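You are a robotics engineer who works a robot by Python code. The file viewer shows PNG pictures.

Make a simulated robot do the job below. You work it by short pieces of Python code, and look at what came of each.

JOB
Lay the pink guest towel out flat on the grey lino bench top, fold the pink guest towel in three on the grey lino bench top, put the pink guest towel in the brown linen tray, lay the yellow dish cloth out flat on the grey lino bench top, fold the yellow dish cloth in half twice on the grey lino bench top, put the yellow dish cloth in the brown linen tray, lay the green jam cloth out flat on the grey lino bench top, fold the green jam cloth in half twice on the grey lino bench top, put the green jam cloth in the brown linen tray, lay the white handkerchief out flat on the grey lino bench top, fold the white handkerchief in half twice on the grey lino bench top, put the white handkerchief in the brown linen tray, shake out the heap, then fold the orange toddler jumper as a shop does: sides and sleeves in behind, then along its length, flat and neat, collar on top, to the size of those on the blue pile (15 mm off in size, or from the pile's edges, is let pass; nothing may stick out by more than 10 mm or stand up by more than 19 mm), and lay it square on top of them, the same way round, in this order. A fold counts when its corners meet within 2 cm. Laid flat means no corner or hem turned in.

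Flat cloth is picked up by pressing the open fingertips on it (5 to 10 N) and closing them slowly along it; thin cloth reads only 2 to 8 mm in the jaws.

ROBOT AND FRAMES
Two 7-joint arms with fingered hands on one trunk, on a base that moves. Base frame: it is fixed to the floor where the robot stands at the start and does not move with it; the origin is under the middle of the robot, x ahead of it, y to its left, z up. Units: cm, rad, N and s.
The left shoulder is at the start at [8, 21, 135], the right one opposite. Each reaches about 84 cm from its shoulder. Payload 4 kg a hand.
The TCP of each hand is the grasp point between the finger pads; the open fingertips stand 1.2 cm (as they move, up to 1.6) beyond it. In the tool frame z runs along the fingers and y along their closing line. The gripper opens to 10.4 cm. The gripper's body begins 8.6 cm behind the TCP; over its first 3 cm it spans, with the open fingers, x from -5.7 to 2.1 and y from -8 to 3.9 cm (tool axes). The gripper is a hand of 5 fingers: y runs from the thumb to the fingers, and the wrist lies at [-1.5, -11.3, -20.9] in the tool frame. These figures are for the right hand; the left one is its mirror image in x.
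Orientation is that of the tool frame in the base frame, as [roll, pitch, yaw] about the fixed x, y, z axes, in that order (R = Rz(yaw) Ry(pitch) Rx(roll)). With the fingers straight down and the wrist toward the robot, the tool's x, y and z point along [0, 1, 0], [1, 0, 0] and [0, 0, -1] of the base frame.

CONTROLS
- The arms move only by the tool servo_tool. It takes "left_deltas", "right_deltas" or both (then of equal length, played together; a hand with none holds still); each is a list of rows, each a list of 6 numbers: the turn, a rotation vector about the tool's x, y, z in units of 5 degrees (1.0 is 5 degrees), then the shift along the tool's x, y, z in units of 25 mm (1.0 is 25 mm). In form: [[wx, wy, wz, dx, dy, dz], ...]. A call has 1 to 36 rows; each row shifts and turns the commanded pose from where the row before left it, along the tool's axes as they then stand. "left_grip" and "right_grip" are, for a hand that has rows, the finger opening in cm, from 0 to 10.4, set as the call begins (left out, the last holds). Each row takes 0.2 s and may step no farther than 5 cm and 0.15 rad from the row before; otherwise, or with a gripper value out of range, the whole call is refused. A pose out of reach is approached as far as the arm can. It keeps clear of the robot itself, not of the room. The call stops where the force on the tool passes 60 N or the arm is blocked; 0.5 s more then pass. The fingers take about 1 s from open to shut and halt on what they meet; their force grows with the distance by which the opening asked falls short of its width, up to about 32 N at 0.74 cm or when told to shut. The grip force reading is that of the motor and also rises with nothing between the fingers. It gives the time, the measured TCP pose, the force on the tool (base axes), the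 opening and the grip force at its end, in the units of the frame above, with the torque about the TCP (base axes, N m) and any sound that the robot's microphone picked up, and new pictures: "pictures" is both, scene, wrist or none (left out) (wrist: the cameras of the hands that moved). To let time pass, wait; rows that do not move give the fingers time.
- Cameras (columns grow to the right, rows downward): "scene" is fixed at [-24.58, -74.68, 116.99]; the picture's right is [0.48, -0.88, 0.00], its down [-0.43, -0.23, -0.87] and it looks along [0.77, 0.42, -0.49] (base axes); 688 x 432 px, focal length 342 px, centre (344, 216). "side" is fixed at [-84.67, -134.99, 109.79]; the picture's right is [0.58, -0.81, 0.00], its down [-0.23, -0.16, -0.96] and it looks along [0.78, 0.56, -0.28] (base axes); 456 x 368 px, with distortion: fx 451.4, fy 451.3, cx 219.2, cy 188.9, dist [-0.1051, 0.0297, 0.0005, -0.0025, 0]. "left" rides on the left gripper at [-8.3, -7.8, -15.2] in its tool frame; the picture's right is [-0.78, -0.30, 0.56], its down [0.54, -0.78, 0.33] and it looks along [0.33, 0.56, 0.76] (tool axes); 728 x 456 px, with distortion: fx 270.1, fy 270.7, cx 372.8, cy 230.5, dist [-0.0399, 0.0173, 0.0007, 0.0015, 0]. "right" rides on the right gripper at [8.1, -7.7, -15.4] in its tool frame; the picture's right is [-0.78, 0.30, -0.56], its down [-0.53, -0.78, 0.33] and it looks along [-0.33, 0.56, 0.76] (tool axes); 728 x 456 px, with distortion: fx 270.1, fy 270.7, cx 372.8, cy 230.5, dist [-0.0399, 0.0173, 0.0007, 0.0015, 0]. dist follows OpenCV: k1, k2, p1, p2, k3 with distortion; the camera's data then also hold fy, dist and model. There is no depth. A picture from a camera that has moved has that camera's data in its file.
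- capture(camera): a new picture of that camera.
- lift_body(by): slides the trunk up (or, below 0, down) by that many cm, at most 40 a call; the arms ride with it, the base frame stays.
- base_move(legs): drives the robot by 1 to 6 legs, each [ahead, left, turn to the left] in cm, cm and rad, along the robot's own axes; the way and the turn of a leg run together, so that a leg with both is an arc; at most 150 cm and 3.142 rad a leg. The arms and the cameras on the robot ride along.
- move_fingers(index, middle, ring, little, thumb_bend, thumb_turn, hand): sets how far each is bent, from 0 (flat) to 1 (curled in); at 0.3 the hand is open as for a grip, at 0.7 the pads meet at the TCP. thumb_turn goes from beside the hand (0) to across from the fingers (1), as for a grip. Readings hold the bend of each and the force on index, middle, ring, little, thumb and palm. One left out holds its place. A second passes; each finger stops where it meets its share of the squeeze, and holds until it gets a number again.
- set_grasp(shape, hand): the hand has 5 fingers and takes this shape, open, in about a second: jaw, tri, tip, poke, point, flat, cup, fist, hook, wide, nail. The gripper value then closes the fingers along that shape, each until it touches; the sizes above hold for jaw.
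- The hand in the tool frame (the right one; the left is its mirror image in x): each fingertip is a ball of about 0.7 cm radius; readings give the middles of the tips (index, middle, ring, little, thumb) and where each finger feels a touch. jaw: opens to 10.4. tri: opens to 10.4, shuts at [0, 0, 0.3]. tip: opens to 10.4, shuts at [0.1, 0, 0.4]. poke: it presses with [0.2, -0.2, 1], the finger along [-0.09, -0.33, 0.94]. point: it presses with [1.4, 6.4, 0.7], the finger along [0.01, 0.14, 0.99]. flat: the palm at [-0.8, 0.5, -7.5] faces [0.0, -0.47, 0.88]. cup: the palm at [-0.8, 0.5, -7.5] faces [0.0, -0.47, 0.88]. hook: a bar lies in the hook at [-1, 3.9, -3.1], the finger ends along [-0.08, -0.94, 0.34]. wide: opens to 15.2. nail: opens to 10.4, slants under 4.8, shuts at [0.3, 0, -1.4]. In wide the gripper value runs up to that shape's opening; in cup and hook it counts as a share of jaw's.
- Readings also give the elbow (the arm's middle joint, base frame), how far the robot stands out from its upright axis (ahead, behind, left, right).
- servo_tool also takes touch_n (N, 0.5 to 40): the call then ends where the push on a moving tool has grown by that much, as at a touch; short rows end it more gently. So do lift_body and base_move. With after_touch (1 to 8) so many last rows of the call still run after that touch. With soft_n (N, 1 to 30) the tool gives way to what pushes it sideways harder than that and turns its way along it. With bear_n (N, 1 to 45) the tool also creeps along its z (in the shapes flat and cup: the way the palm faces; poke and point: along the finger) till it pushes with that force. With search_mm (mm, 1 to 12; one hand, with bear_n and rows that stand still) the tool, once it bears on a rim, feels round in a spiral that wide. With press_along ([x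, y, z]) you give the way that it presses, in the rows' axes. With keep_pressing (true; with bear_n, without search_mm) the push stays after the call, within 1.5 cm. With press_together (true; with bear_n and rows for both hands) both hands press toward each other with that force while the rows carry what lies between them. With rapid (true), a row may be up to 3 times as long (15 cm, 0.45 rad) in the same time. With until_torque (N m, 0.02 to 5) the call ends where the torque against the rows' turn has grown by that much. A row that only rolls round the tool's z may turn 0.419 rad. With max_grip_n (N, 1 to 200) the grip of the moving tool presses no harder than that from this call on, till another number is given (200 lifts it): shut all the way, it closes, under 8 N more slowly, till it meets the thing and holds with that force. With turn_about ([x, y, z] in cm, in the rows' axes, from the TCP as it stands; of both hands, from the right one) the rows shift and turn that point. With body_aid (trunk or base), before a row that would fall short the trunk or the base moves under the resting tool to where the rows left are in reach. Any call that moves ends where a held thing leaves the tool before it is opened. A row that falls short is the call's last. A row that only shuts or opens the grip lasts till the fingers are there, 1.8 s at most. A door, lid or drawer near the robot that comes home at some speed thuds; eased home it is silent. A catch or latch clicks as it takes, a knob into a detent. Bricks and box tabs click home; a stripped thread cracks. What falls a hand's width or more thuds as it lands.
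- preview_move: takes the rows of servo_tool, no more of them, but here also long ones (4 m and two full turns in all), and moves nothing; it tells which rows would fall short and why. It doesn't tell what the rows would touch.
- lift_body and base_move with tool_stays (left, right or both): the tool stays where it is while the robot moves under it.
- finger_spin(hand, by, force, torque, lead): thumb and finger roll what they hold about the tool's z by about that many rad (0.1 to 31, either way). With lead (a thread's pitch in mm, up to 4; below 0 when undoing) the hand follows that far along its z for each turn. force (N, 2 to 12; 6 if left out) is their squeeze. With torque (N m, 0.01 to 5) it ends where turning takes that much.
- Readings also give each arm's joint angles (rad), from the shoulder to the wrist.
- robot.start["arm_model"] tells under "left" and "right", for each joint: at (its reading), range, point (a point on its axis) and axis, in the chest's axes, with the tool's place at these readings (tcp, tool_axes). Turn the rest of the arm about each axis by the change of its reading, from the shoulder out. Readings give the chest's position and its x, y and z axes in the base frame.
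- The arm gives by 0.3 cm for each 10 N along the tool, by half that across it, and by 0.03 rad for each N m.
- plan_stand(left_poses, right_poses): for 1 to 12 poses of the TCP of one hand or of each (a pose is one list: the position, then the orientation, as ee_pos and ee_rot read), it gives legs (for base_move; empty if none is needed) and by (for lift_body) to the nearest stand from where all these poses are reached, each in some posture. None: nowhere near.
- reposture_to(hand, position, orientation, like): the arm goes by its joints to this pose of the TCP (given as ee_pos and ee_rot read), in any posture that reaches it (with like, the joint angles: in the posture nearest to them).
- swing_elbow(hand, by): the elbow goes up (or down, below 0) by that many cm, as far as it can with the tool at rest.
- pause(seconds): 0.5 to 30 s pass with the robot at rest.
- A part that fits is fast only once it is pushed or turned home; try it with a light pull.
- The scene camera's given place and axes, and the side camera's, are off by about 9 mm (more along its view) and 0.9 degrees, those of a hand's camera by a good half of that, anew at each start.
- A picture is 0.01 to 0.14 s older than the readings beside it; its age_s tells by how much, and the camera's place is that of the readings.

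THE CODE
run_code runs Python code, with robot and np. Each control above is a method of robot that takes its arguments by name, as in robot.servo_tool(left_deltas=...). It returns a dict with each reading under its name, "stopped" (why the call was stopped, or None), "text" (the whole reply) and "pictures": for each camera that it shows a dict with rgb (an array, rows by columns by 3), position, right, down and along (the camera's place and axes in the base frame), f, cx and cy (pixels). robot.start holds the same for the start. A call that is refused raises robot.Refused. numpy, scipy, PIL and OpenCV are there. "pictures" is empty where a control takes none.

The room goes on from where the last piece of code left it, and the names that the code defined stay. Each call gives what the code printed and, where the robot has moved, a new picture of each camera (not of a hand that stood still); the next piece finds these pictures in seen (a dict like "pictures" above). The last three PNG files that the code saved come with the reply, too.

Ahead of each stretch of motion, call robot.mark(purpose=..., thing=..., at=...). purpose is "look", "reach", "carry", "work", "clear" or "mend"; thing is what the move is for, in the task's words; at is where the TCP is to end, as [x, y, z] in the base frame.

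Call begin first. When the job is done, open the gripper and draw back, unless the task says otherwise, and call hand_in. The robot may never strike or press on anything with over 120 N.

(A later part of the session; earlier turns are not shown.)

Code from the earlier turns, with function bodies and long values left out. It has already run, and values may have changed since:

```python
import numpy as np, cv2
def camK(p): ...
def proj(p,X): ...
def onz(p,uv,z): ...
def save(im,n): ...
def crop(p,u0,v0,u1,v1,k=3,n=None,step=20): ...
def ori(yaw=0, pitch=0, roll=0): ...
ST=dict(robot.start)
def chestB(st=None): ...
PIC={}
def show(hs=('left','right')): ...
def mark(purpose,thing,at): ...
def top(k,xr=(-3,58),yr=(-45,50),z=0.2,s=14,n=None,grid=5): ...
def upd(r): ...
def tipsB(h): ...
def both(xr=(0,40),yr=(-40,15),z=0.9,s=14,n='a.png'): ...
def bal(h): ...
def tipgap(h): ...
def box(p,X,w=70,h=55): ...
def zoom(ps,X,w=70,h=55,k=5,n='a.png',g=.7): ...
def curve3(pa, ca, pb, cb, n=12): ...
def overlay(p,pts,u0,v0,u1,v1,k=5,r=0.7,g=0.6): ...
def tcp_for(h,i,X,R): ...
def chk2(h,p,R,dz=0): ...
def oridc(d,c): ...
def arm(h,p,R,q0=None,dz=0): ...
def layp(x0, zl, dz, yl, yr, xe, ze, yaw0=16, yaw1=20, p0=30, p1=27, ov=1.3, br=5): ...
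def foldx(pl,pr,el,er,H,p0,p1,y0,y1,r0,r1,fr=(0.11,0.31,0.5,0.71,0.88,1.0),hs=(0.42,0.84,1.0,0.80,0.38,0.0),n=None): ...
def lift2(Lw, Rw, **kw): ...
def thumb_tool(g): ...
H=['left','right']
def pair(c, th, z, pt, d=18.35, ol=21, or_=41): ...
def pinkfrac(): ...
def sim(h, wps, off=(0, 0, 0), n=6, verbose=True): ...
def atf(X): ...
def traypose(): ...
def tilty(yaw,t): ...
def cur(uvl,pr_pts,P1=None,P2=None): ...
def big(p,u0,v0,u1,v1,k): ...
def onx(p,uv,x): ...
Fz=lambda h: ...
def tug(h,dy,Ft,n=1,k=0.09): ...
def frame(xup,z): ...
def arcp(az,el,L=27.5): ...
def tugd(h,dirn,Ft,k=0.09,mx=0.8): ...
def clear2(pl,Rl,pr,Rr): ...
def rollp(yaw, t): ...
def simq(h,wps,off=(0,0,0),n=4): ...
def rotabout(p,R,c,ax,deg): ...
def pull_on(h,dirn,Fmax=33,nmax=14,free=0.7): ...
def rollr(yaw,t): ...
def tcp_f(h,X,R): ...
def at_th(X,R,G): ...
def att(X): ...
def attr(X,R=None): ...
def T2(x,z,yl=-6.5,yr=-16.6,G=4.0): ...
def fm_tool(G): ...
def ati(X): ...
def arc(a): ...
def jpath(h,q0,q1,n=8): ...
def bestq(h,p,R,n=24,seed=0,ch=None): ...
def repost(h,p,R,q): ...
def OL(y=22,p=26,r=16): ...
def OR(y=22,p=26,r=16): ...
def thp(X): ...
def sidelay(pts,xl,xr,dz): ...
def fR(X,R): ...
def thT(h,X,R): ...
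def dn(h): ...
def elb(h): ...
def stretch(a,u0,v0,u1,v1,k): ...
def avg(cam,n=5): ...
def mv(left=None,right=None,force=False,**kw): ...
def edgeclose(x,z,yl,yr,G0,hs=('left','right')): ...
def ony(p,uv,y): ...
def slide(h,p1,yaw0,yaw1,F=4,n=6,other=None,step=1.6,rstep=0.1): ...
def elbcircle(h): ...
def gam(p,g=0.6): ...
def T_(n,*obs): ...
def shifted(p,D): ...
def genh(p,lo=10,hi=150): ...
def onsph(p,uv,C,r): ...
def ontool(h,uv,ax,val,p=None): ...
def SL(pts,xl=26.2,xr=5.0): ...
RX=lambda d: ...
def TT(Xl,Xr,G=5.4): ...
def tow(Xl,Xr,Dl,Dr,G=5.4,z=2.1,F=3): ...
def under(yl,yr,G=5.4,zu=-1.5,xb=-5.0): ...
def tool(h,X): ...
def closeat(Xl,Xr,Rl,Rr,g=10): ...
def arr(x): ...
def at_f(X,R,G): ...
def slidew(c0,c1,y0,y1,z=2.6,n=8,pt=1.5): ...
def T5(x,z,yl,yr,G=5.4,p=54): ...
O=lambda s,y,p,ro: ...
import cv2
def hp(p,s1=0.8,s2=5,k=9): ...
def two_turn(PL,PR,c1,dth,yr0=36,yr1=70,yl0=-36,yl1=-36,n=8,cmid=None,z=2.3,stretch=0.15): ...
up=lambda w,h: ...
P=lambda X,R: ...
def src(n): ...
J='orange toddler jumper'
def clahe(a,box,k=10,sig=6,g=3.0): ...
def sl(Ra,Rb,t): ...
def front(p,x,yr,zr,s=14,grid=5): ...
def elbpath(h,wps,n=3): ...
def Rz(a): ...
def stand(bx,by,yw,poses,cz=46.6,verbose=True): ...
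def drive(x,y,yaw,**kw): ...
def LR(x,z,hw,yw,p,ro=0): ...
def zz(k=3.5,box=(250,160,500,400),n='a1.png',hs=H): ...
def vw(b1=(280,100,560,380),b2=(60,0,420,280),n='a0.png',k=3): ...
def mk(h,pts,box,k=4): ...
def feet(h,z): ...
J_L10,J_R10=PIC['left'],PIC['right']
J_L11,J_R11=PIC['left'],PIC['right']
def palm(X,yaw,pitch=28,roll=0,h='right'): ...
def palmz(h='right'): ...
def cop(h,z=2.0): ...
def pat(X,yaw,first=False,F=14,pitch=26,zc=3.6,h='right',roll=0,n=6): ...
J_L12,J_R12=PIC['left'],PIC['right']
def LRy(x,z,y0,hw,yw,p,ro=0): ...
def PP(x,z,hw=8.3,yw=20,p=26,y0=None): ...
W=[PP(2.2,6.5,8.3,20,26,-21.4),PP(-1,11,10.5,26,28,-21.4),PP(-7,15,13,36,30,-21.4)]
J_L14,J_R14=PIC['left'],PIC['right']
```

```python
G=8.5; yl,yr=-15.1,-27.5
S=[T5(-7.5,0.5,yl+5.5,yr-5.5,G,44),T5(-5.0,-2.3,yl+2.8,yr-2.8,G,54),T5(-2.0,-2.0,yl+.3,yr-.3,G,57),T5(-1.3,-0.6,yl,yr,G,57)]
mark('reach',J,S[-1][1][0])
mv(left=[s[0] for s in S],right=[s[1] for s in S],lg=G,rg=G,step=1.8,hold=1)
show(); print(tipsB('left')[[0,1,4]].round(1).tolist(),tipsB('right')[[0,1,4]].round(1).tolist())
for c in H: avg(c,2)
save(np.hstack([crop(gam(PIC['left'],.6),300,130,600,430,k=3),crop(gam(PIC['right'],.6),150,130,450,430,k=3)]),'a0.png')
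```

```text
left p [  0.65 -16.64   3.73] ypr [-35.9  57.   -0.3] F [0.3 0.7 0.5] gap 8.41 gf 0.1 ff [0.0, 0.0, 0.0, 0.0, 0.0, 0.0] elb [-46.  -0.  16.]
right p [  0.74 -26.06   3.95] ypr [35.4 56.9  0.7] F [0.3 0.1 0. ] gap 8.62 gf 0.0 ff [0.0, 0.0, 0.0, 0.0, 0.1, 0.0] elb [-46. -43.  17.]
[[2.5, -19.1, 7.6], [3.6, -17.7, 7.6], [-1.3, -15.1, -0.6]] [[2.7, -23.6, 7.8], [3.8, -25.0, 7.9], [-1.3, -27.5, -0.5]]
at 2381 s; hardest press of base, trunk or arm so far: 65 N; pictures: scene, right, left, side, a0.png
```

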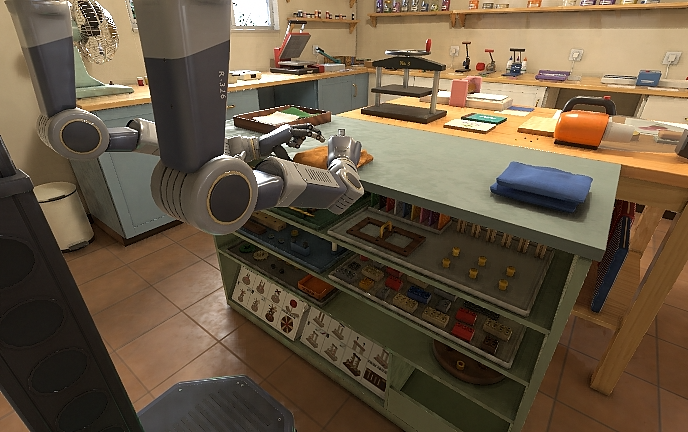

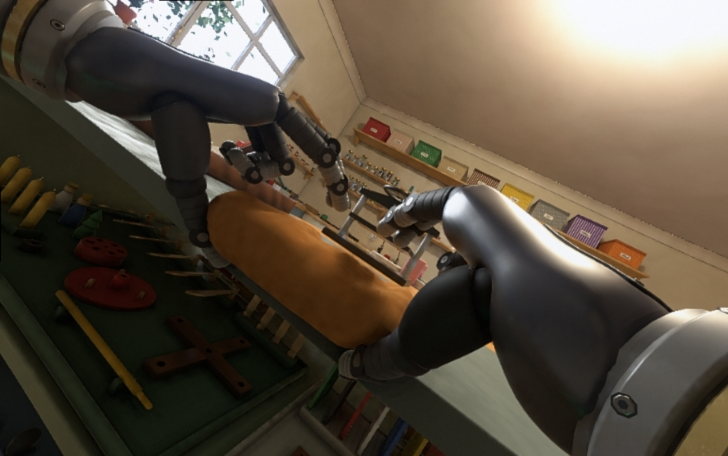

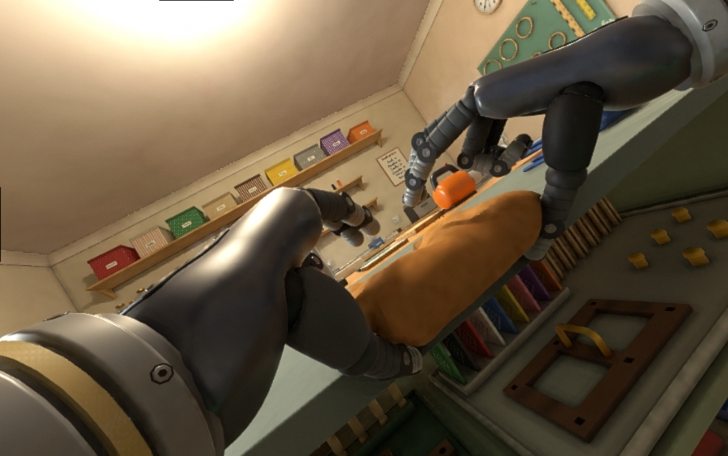

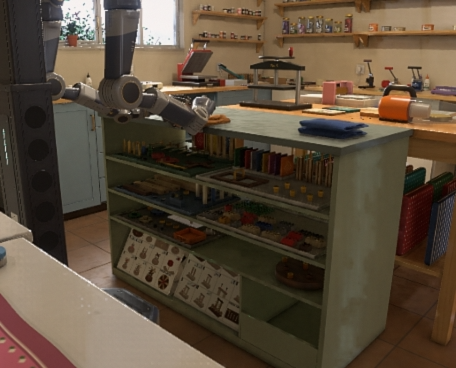

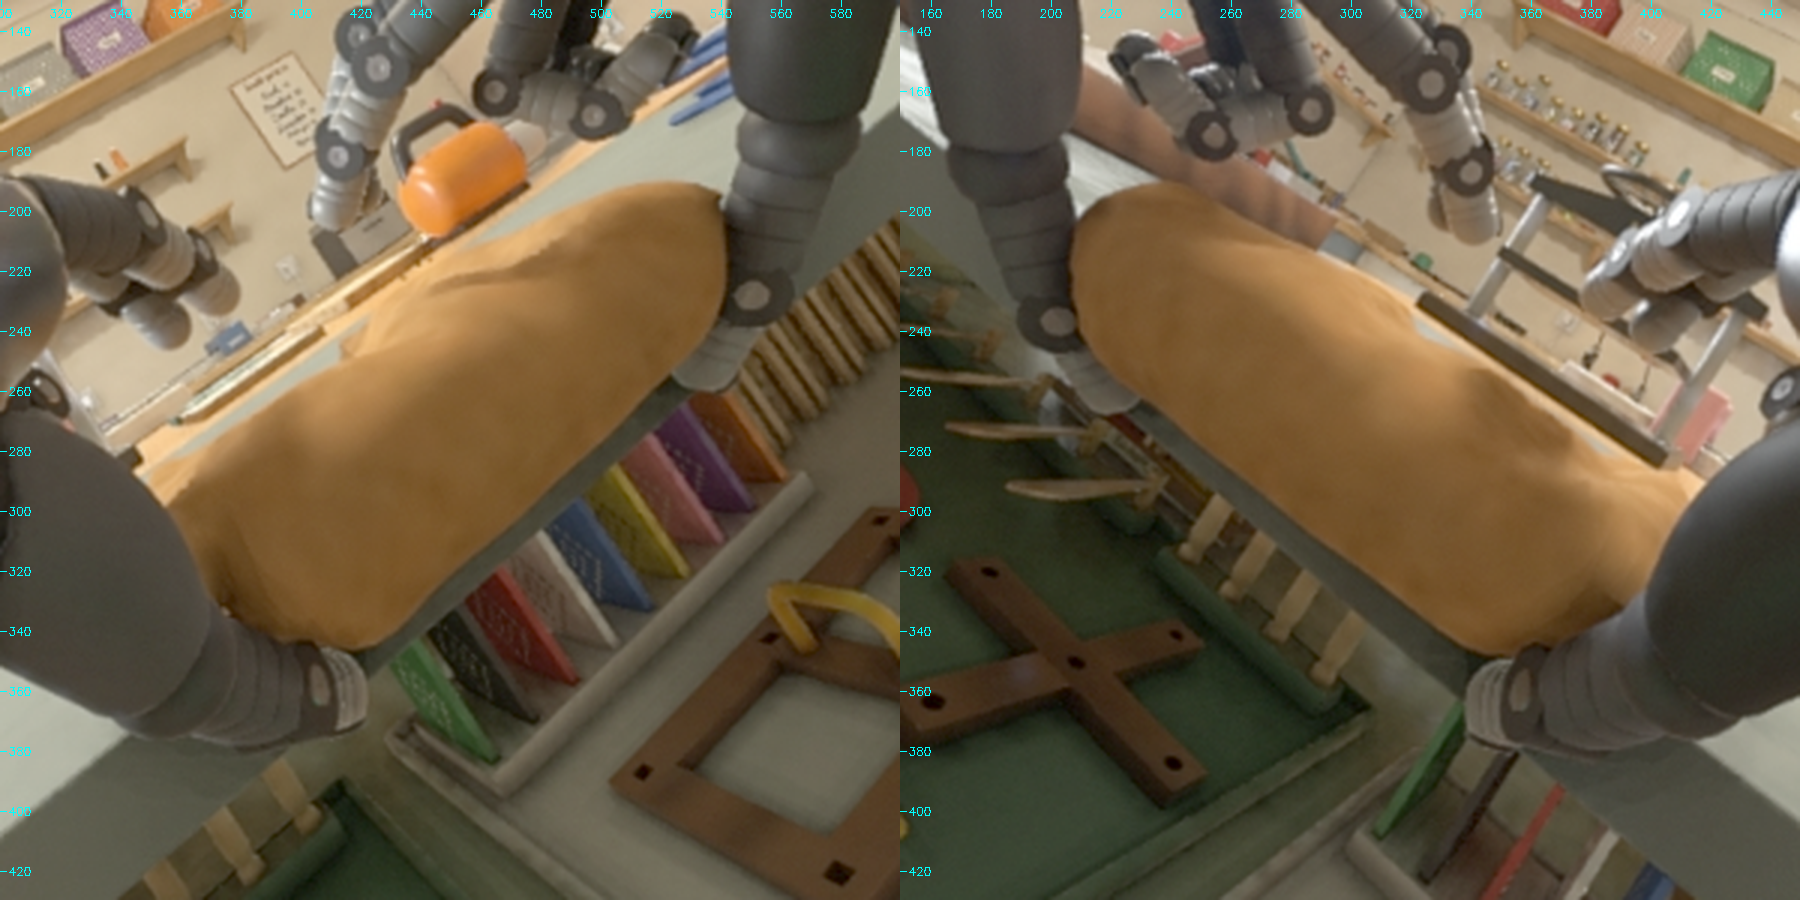

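```python
a,b=T5(-1.3,0.2,yl,yr,5.5,57)
mv(left=[a],right=[b],lg=5.5,rg=5.5,step=0.8,ease=False,max_grip_n=11)
Rl,Rr=ori(-36,57),ori(36,57)
closeat([-1.15,yl-0.1,1.35],[-1.15,yr+0.1,1.35],Rl,Rr,g=11)
show(); print([tipgap(h) for h in H]); print(tipsB('left')[[0,1,4]].round(1).tolist(),tipsB('right')[[0,1,4]].round(1).tolist())
for c in ('left','right','side'): avg(c,2)
save(np.hstack([crop(gam(PIC['left'],.6),300,130,600,430,k=3),crop(gam(PIC['right'],.6),150,130,450,430,k=3)]),'a0.png')
```

```text
left p [ -1.28 -15.1    2.21] ypr [-36.3  57.1   0.6] F [ 0.1 -1.2  4.2] gap 0.11 gf 11.4 ff [0.0, 0.0, 0.0, 0.0, 0.0, 0.0] elb [-47.  -1.  16.]
right p [ -1.13 -27.25   2.54] ypr [36.1 57.8 -0. ] F [1.5 0.7 4.8] gap 0.01 gf 11.1 ff [0.0, 0.0, 0.1, 0.0, 0.0, 0.0] elb [-47. -43.  17.]
[[2.16, 1.99], [2.09, 2.42]]
[[-1.1, -16.4, 2.7], [-0.1, -15.0, 2.5], [-1.6, -14.9, 1.0]] [[-1.2, -25.9, 2.7], [0.0, -27.3, 3.0], [-1.6, -27.5, 1.0]]
at 2385 s; hardest press of base, trunk or arm so far: 65 N; pictures: scene, right, left, side, a0.png
```

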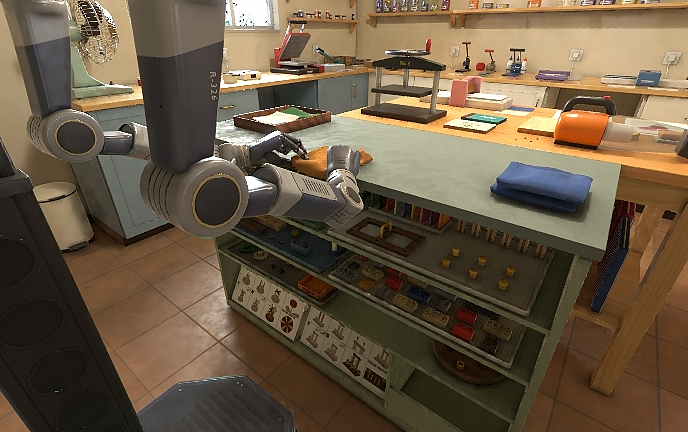

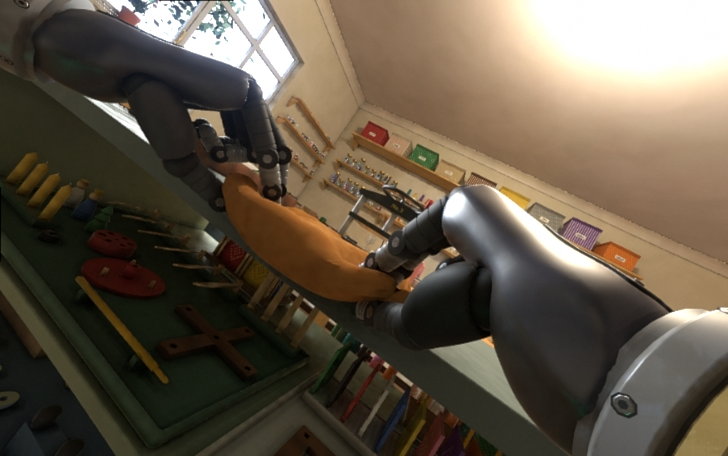

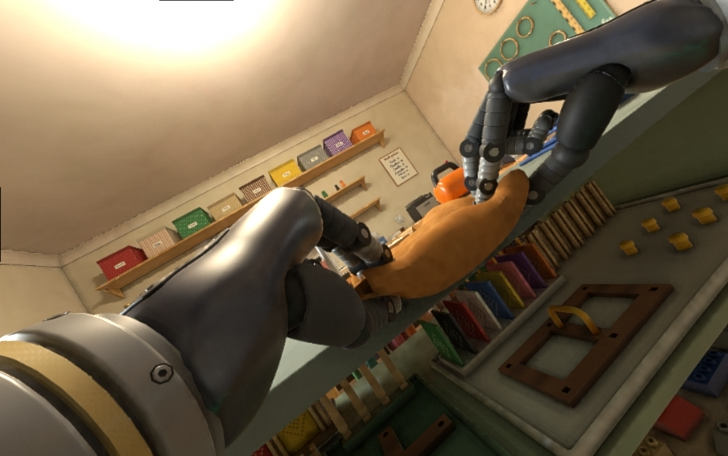

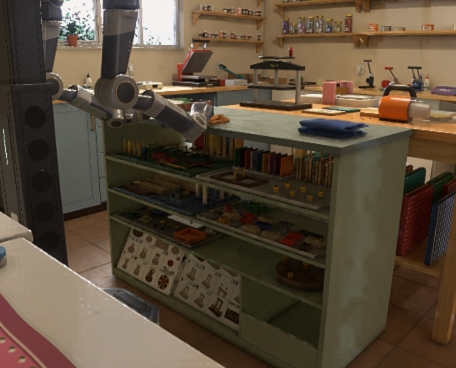

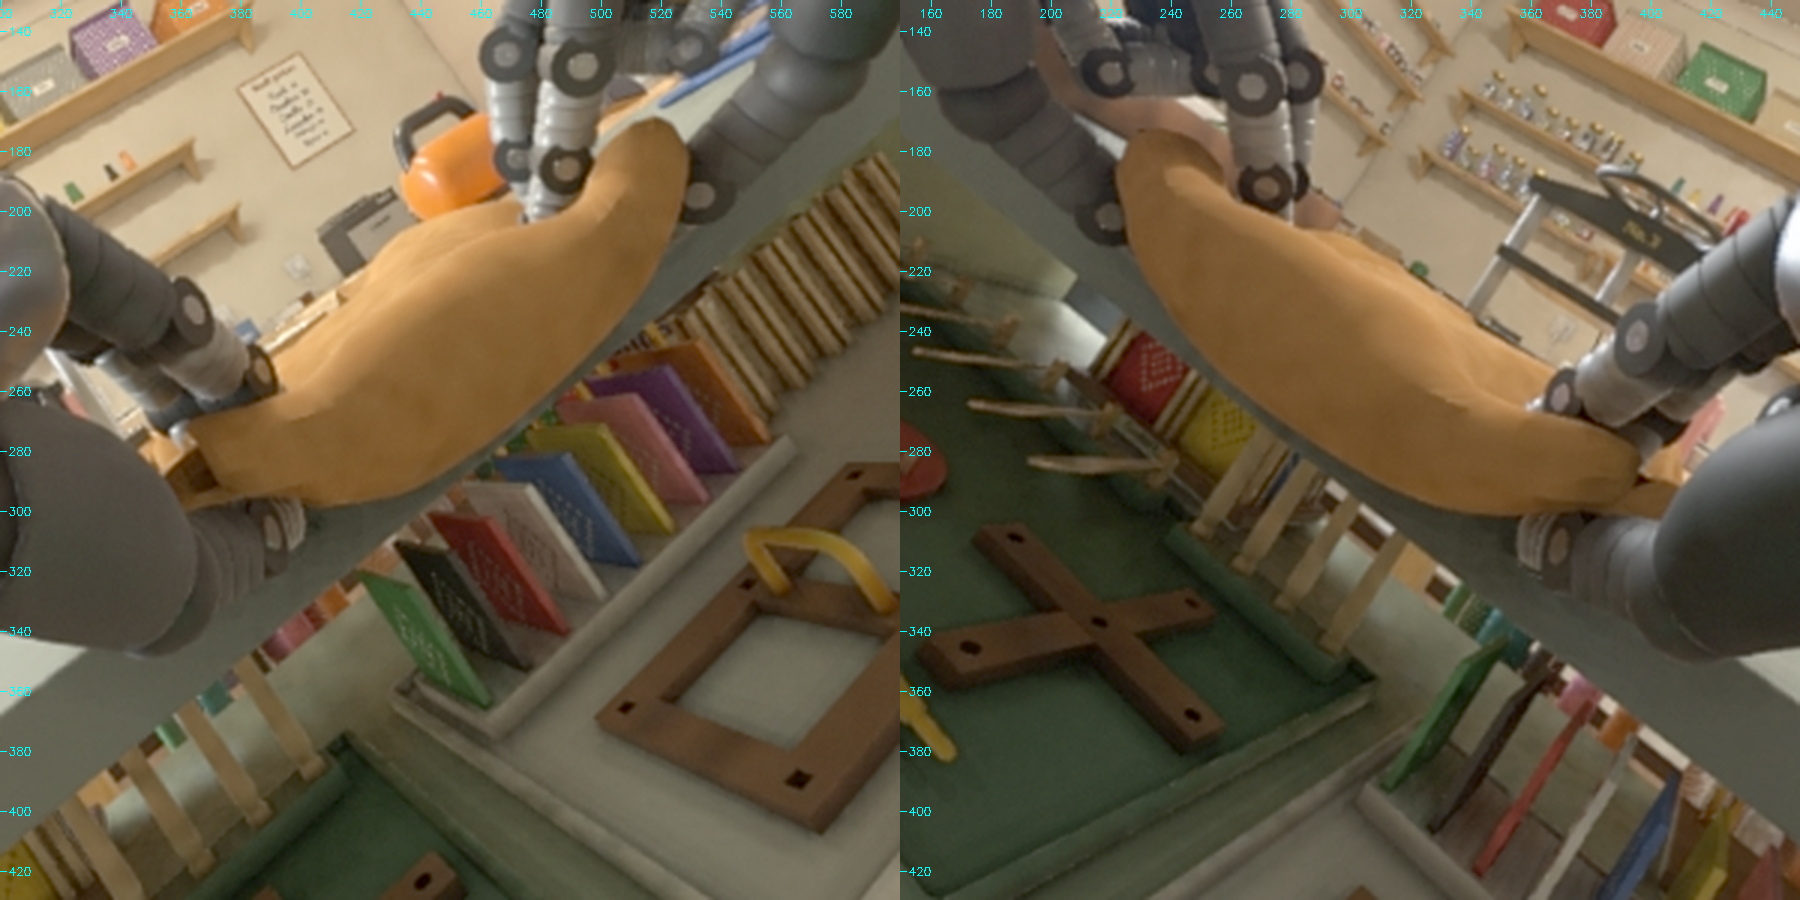

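```python
T_('cornerL',(PIC['left'],(366,274)),(PIC['right'],(228,174))); T_('cornerR',(PIC['left'],(521,170)),(PIC['right'],(396,284)))
y0=-21.2
S=[LRy(-1.0,5,y0,6.15,36,58),LRy(0.5,10,y0,6.2,35,62),LRy(2,14,y0,6.2,34,66)]
mark('carry',J,S[-1][1][0])
mv(left=[s[0] for s in S],right=[s[1] for s in S],step=1.4,hold=2)
show(); print([tipgap(h) for h in H])
for c in ('left','right','side','scene'): avg(c,3)
save(crop(gam(PIC['side'],.7),150,65,260,135,k=11,step=10),'a1.png'); save(crop(PIC['scene'],280,90,400,190,k=8),'a2.png')
```

```text
cornerL [ -4.3 -14.1   3.5] [0.18, 0.18]
cornerR [ -3.7 -28.4   3.3] [0.15, 0.15]
left p [  2.11 -14.98  13.89] ypr [-33.3  65.9  -1. ] F [ 0.7 -0.5  0.9] gap 0.07 gf 10.6 ff [0.0, 0.0, 0.0, 0.0, 0.0, 0.0] elb [-47.  -1.  17.]
right p [  1.99 -27.37  13.81] ypr [34.6 65.5 -0.7] F [-0.8  0.4 -1.1] gap 0.01 gf 10.5 ff [0.0, 0.1, 0.0, 0.1, 0.0, 0.1] elb [-47. -42.  16.]
[[1.96, 1.92], [1.92, 2.24]]
at 2389 s; hardest press of base, trunk or arm so far: 65 N; pictures: scene, right, left, side, a1.png, a2.png
```

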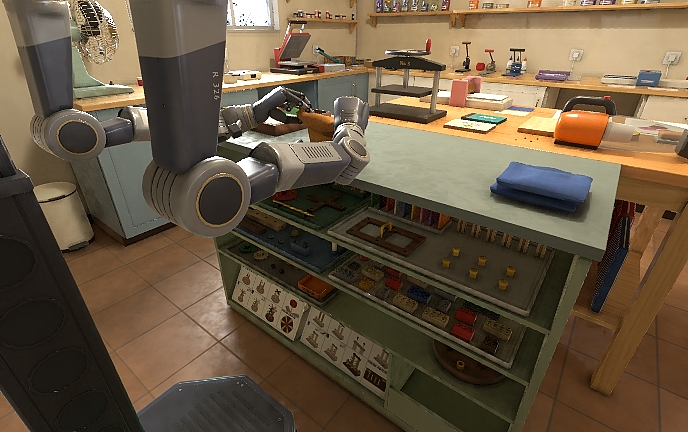

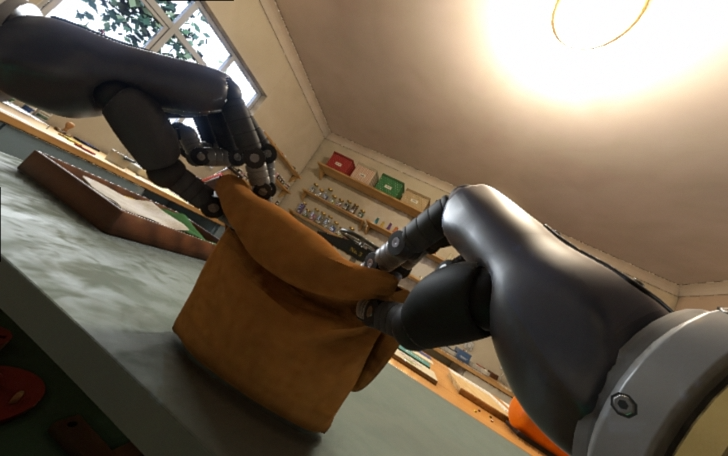

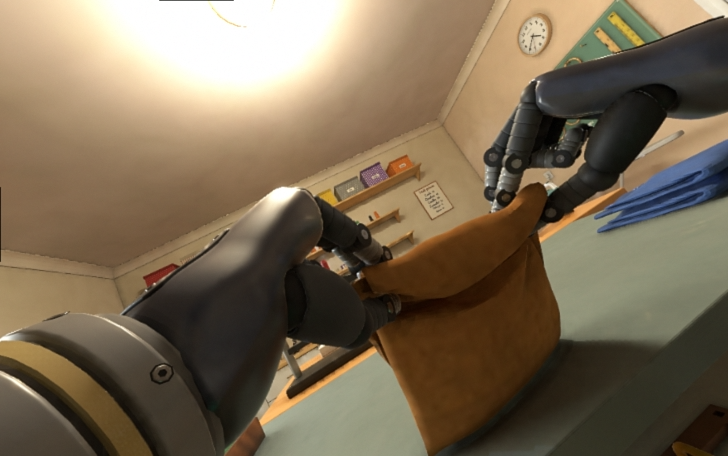

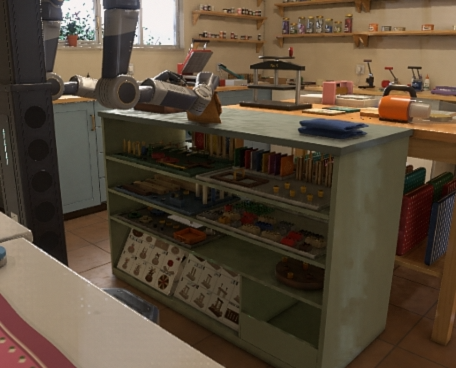

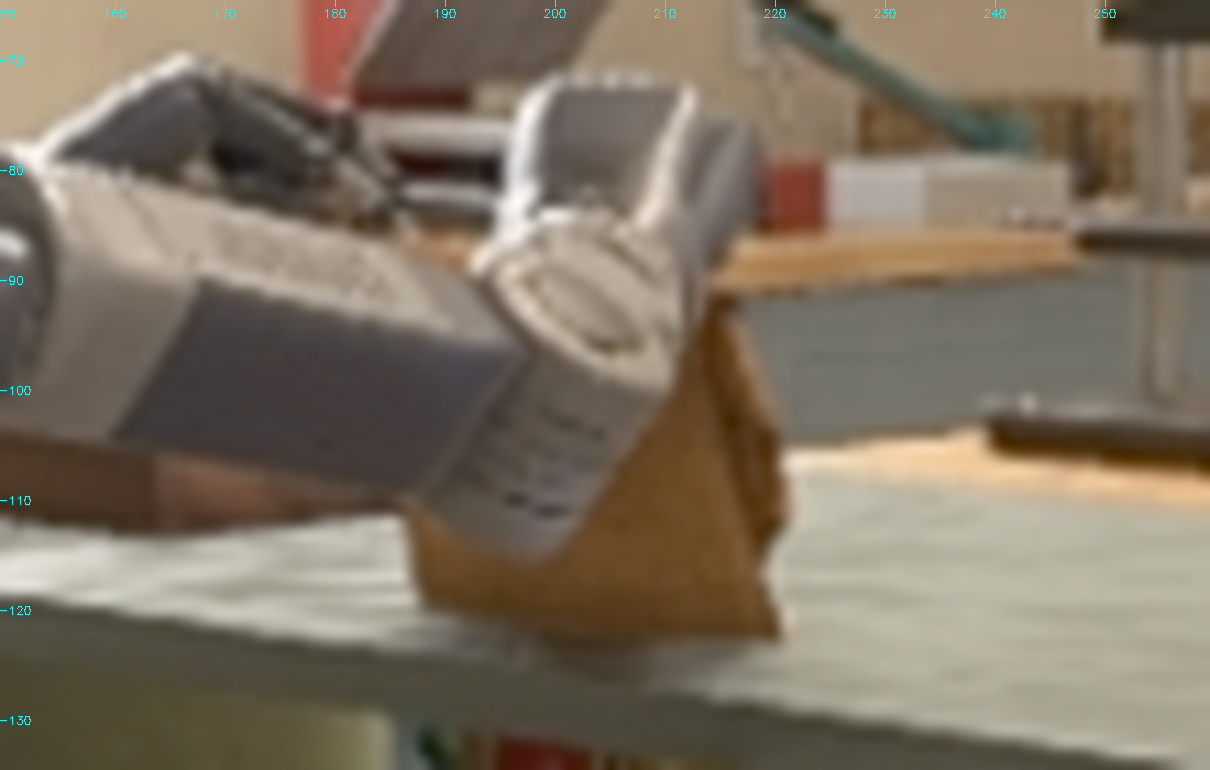

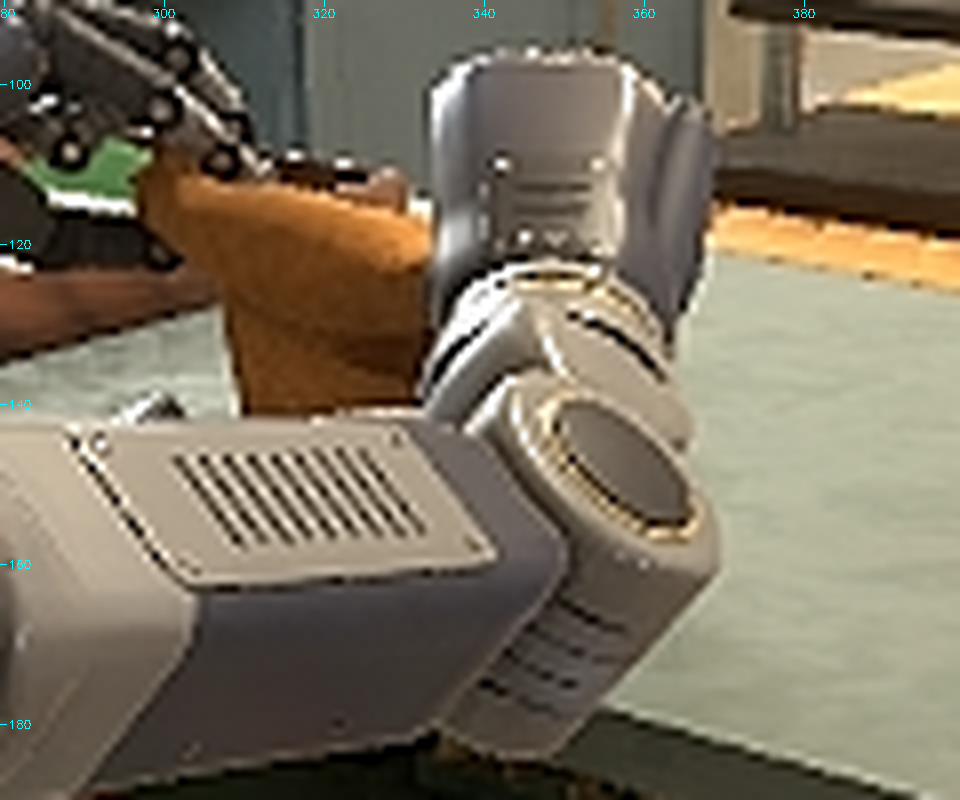

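```python
T_('hemR',(PIC['left'],(559,346)),(PIC['right'],(322,433))); print('hemL',onz(PIC['right'],(173,330),1.5).round(1),onx(PIC['right'],(173,330),4).round(1))
print('cams',camK(PIC['scene'])[3].round(0),camK(PIC['side'])[3].round(0))
ims=[]
for c in ('side','scene'):
    im=PIC[c]['rgb'].copy()
    for z,r in ((-84,33),(-60,33)):
        P=np.array([[-38+r*np.cos(a),-69.6+r*np.sin(a),z] for a in np.linspace(0,6.28,60)])
        for u,v in proj(PIC[c],P):
            if abs(u)<2000: cv2.circle(im,(int(u),int(v)),2,(0,255,0),-1)
    ims.append(cv2.resize(im,(int(im.shape[1]*600/im.shape[0]),600)))
save(np.hstack(ims),'a0.png')
im=J_L11['rgb'].copy()
P=np.array([[-38+33*np.cos(a),-69.6+33*np.sin(a),-84] for a in np.linspace(0,6.28,60)])
out=[]
for p in (J_L10,J_L12):
    im=p['rgb'].copy()
    for u,v in proj(p,P):
        if abs(u)<2000: cv2.circle(im,(int(u),int(v)),2,(0,255,0),-1)
    out.append(im)
save(np.hstack(out),'a1.png')
```

```text
hemR [  8.8 -28.2   0.6] [0.36, 0.36]
hemL [  5.6 -12.9   1.5] [  4.  -14.1   2.3]
cams [-65. -77.  32.] [-116. -146.   25.]
at 2389 s; hardest press of base, trunk or arm so far: 65 N; pictures: a0.png, a1.png
```

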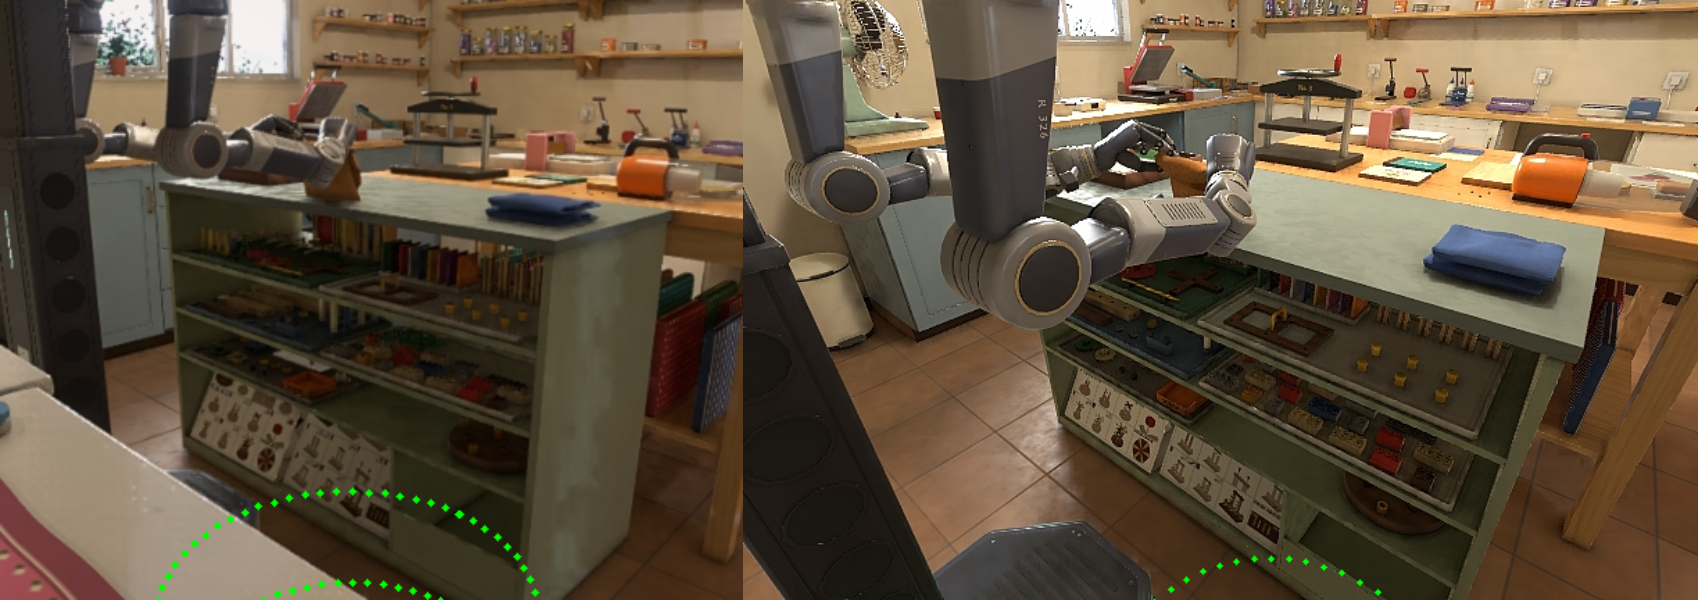

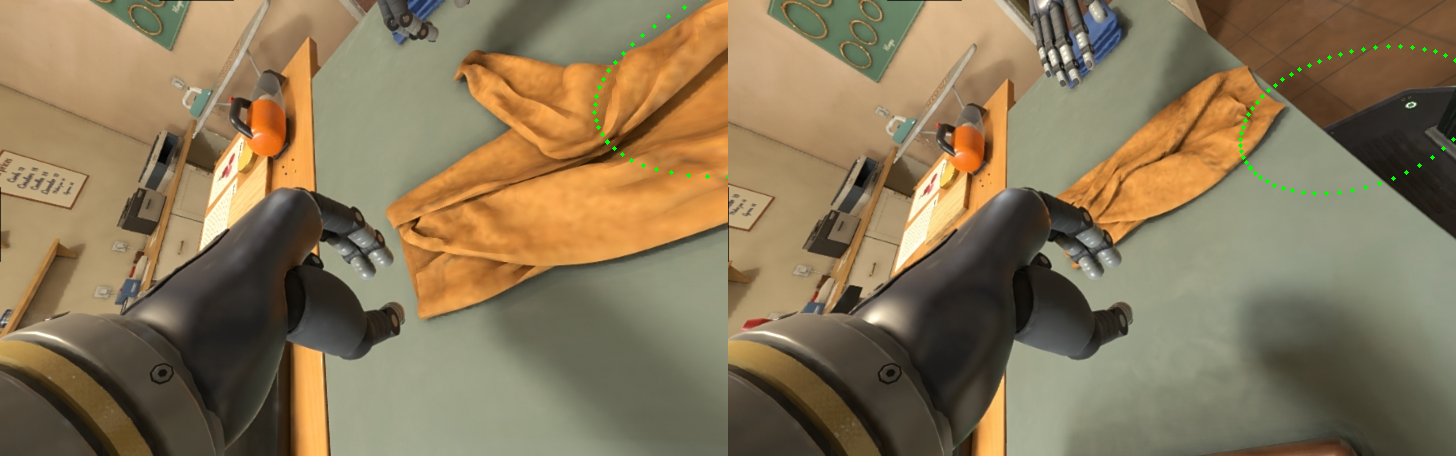

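```python
mark('carry',J,[17,-75.7,21.5])
S=[LRy(3.2,21.5,y0,6.2,34,64)]
mv(left=[s[0] for s in S],right=[s[1] for s in S],step=1.8)
c,_=chestB(); drive(-38.5,c[1]+(-69.6-y0),0)
show(); print([tipgap(h) for h in H])
for c in ('left','right','side','scene'): avg(c,3)
save(np.hstack([gam(PIC['left'],.65)['rgb'],gam(PIC['right'],.65)['rgb']]),'a0.png')
save(crop(gam(PIC['side'],.7),270,50,400,160,k=8,step=10),'a1.png')
```

```text
base None [-38.4 -69.6  46.5] 0.8
left p [ 16.63 -62.33  21.52] ypr [-33.8  64.2   0.4] F [-0.1 -1.7 -0.6] gap 0.07 gf 10.8 ff [0.0, 0.0, 0.0, 0.1, 0.0, 0.2] elb [-32. -48.  17.]
right p [ 16.94 -74.58  21.3 ] ypr [34.4 64.1  0.4] F [-0.5  0.8  0.3] gap 0.01 gf 11.1 ff [0.0, 0.1, 0.0, 0.0, 0.0, 0.1] elb [-32. -91.  16.]
[[1.96, 1.92], [1.92, 2.24]]
at 2396 s; hardest press of base, trunk or arm so far: 65 N; pictures: scene, right, left, side, a0.png, a1.png
```

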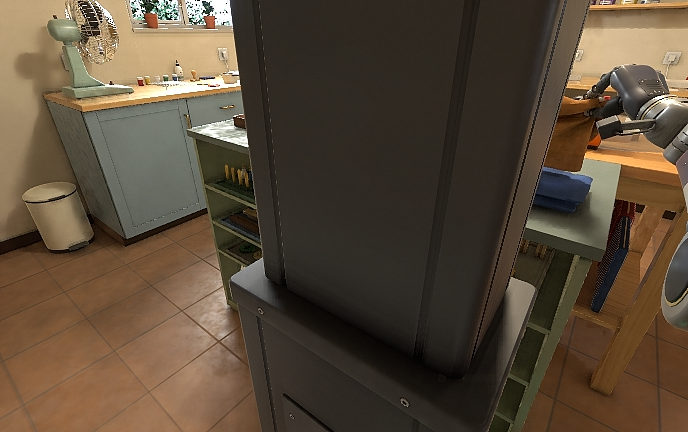

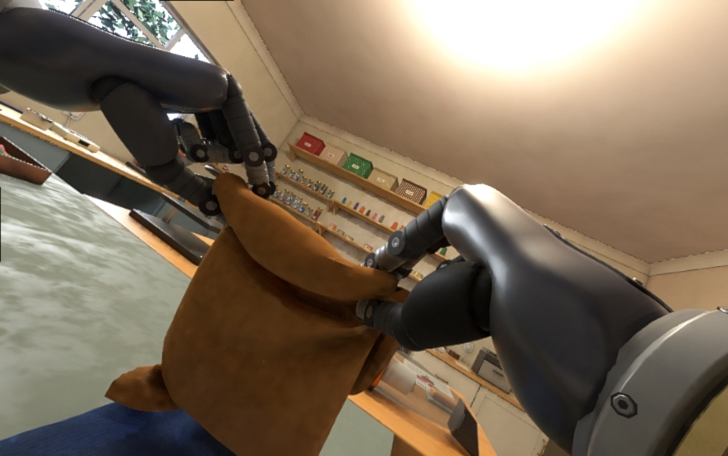

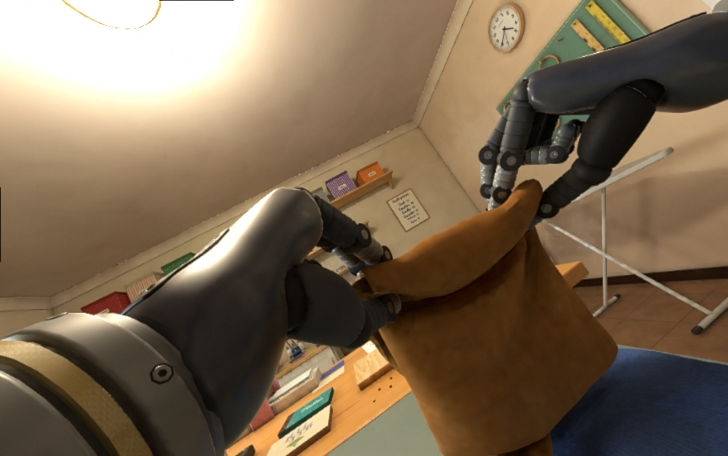

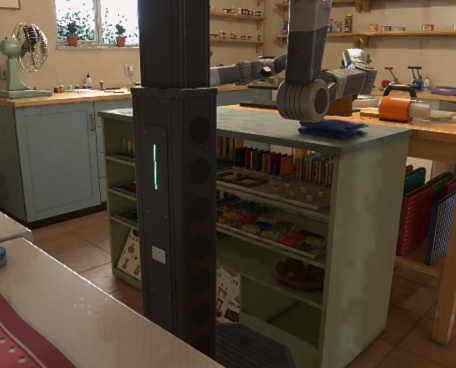

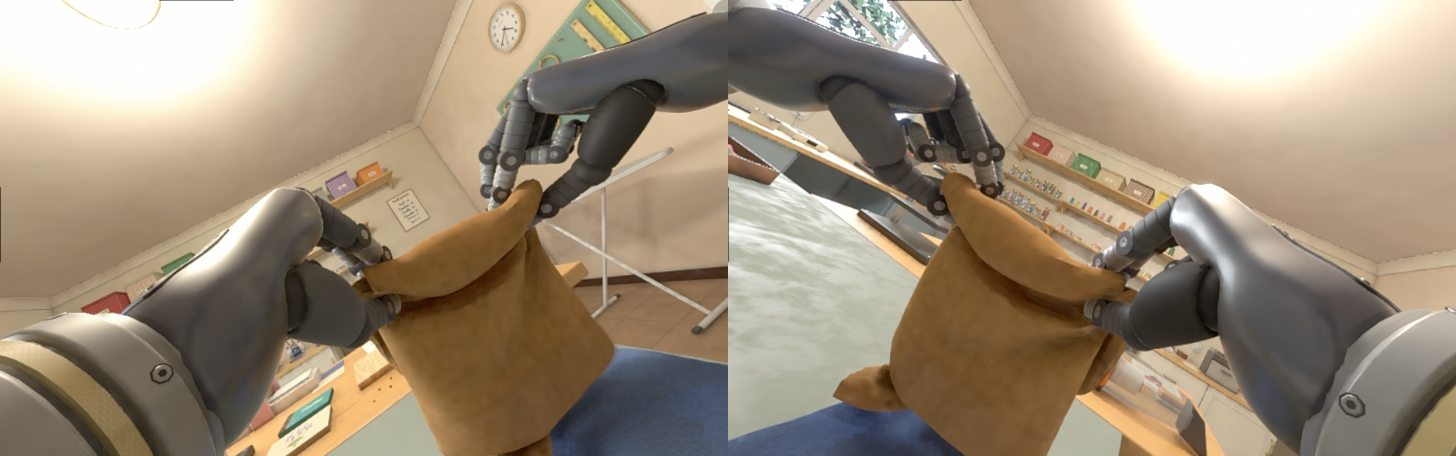

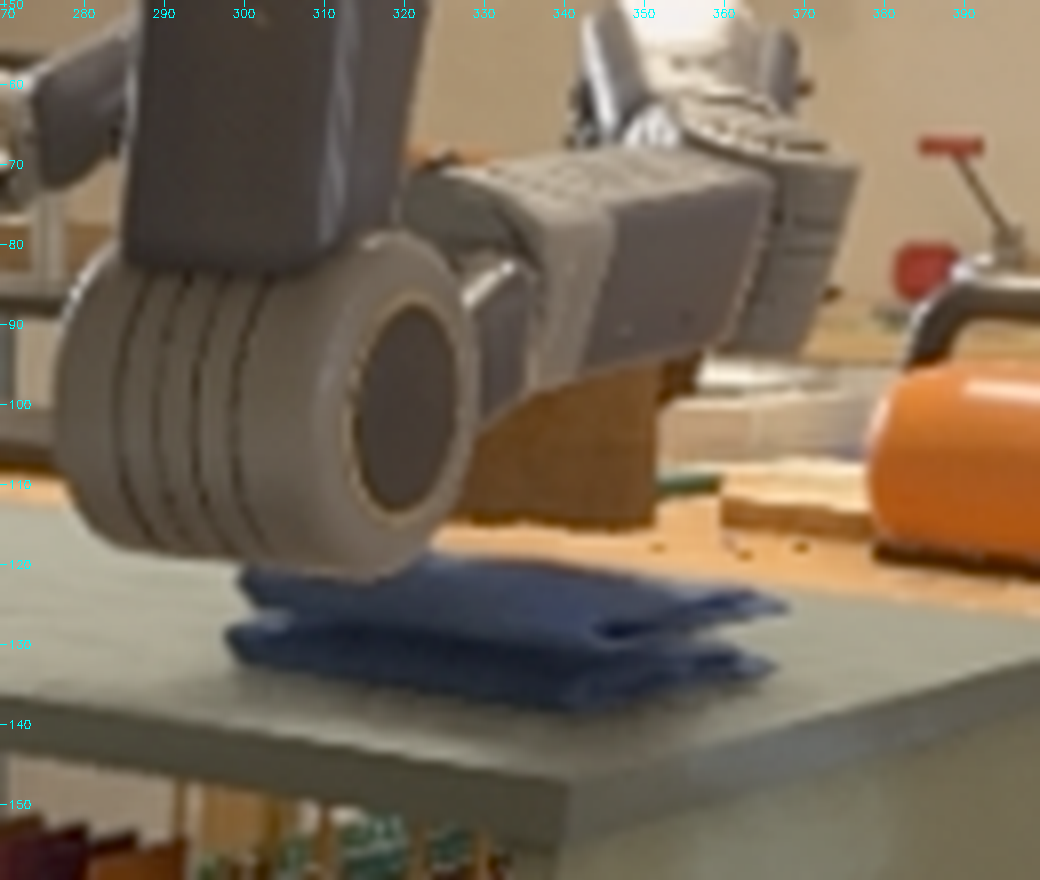

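```python
for c in ('left','right'): avg(c,6)
save(np.hstack([crop(gam(PIC['left'],.5),400,296,640,456,k=4,step=20),crop(gam(PIC['right'],.5),80,296,320,456,k=4,step=20)]),'a0.png')
save(np.hstack([front(gam(PIC[h],.55),19.5,(-84,-52),(0,26),s=26) for h in H]),'a1.png')
save(crop(gam(PIC['scene'],.7),520,80,640,220,k=7,step=20),'a2.png')
```

```text
at 2396 s; hardest press of base, trunk or arm so far: 65 N; pictures: a0.png, a1.png, a2.png
```

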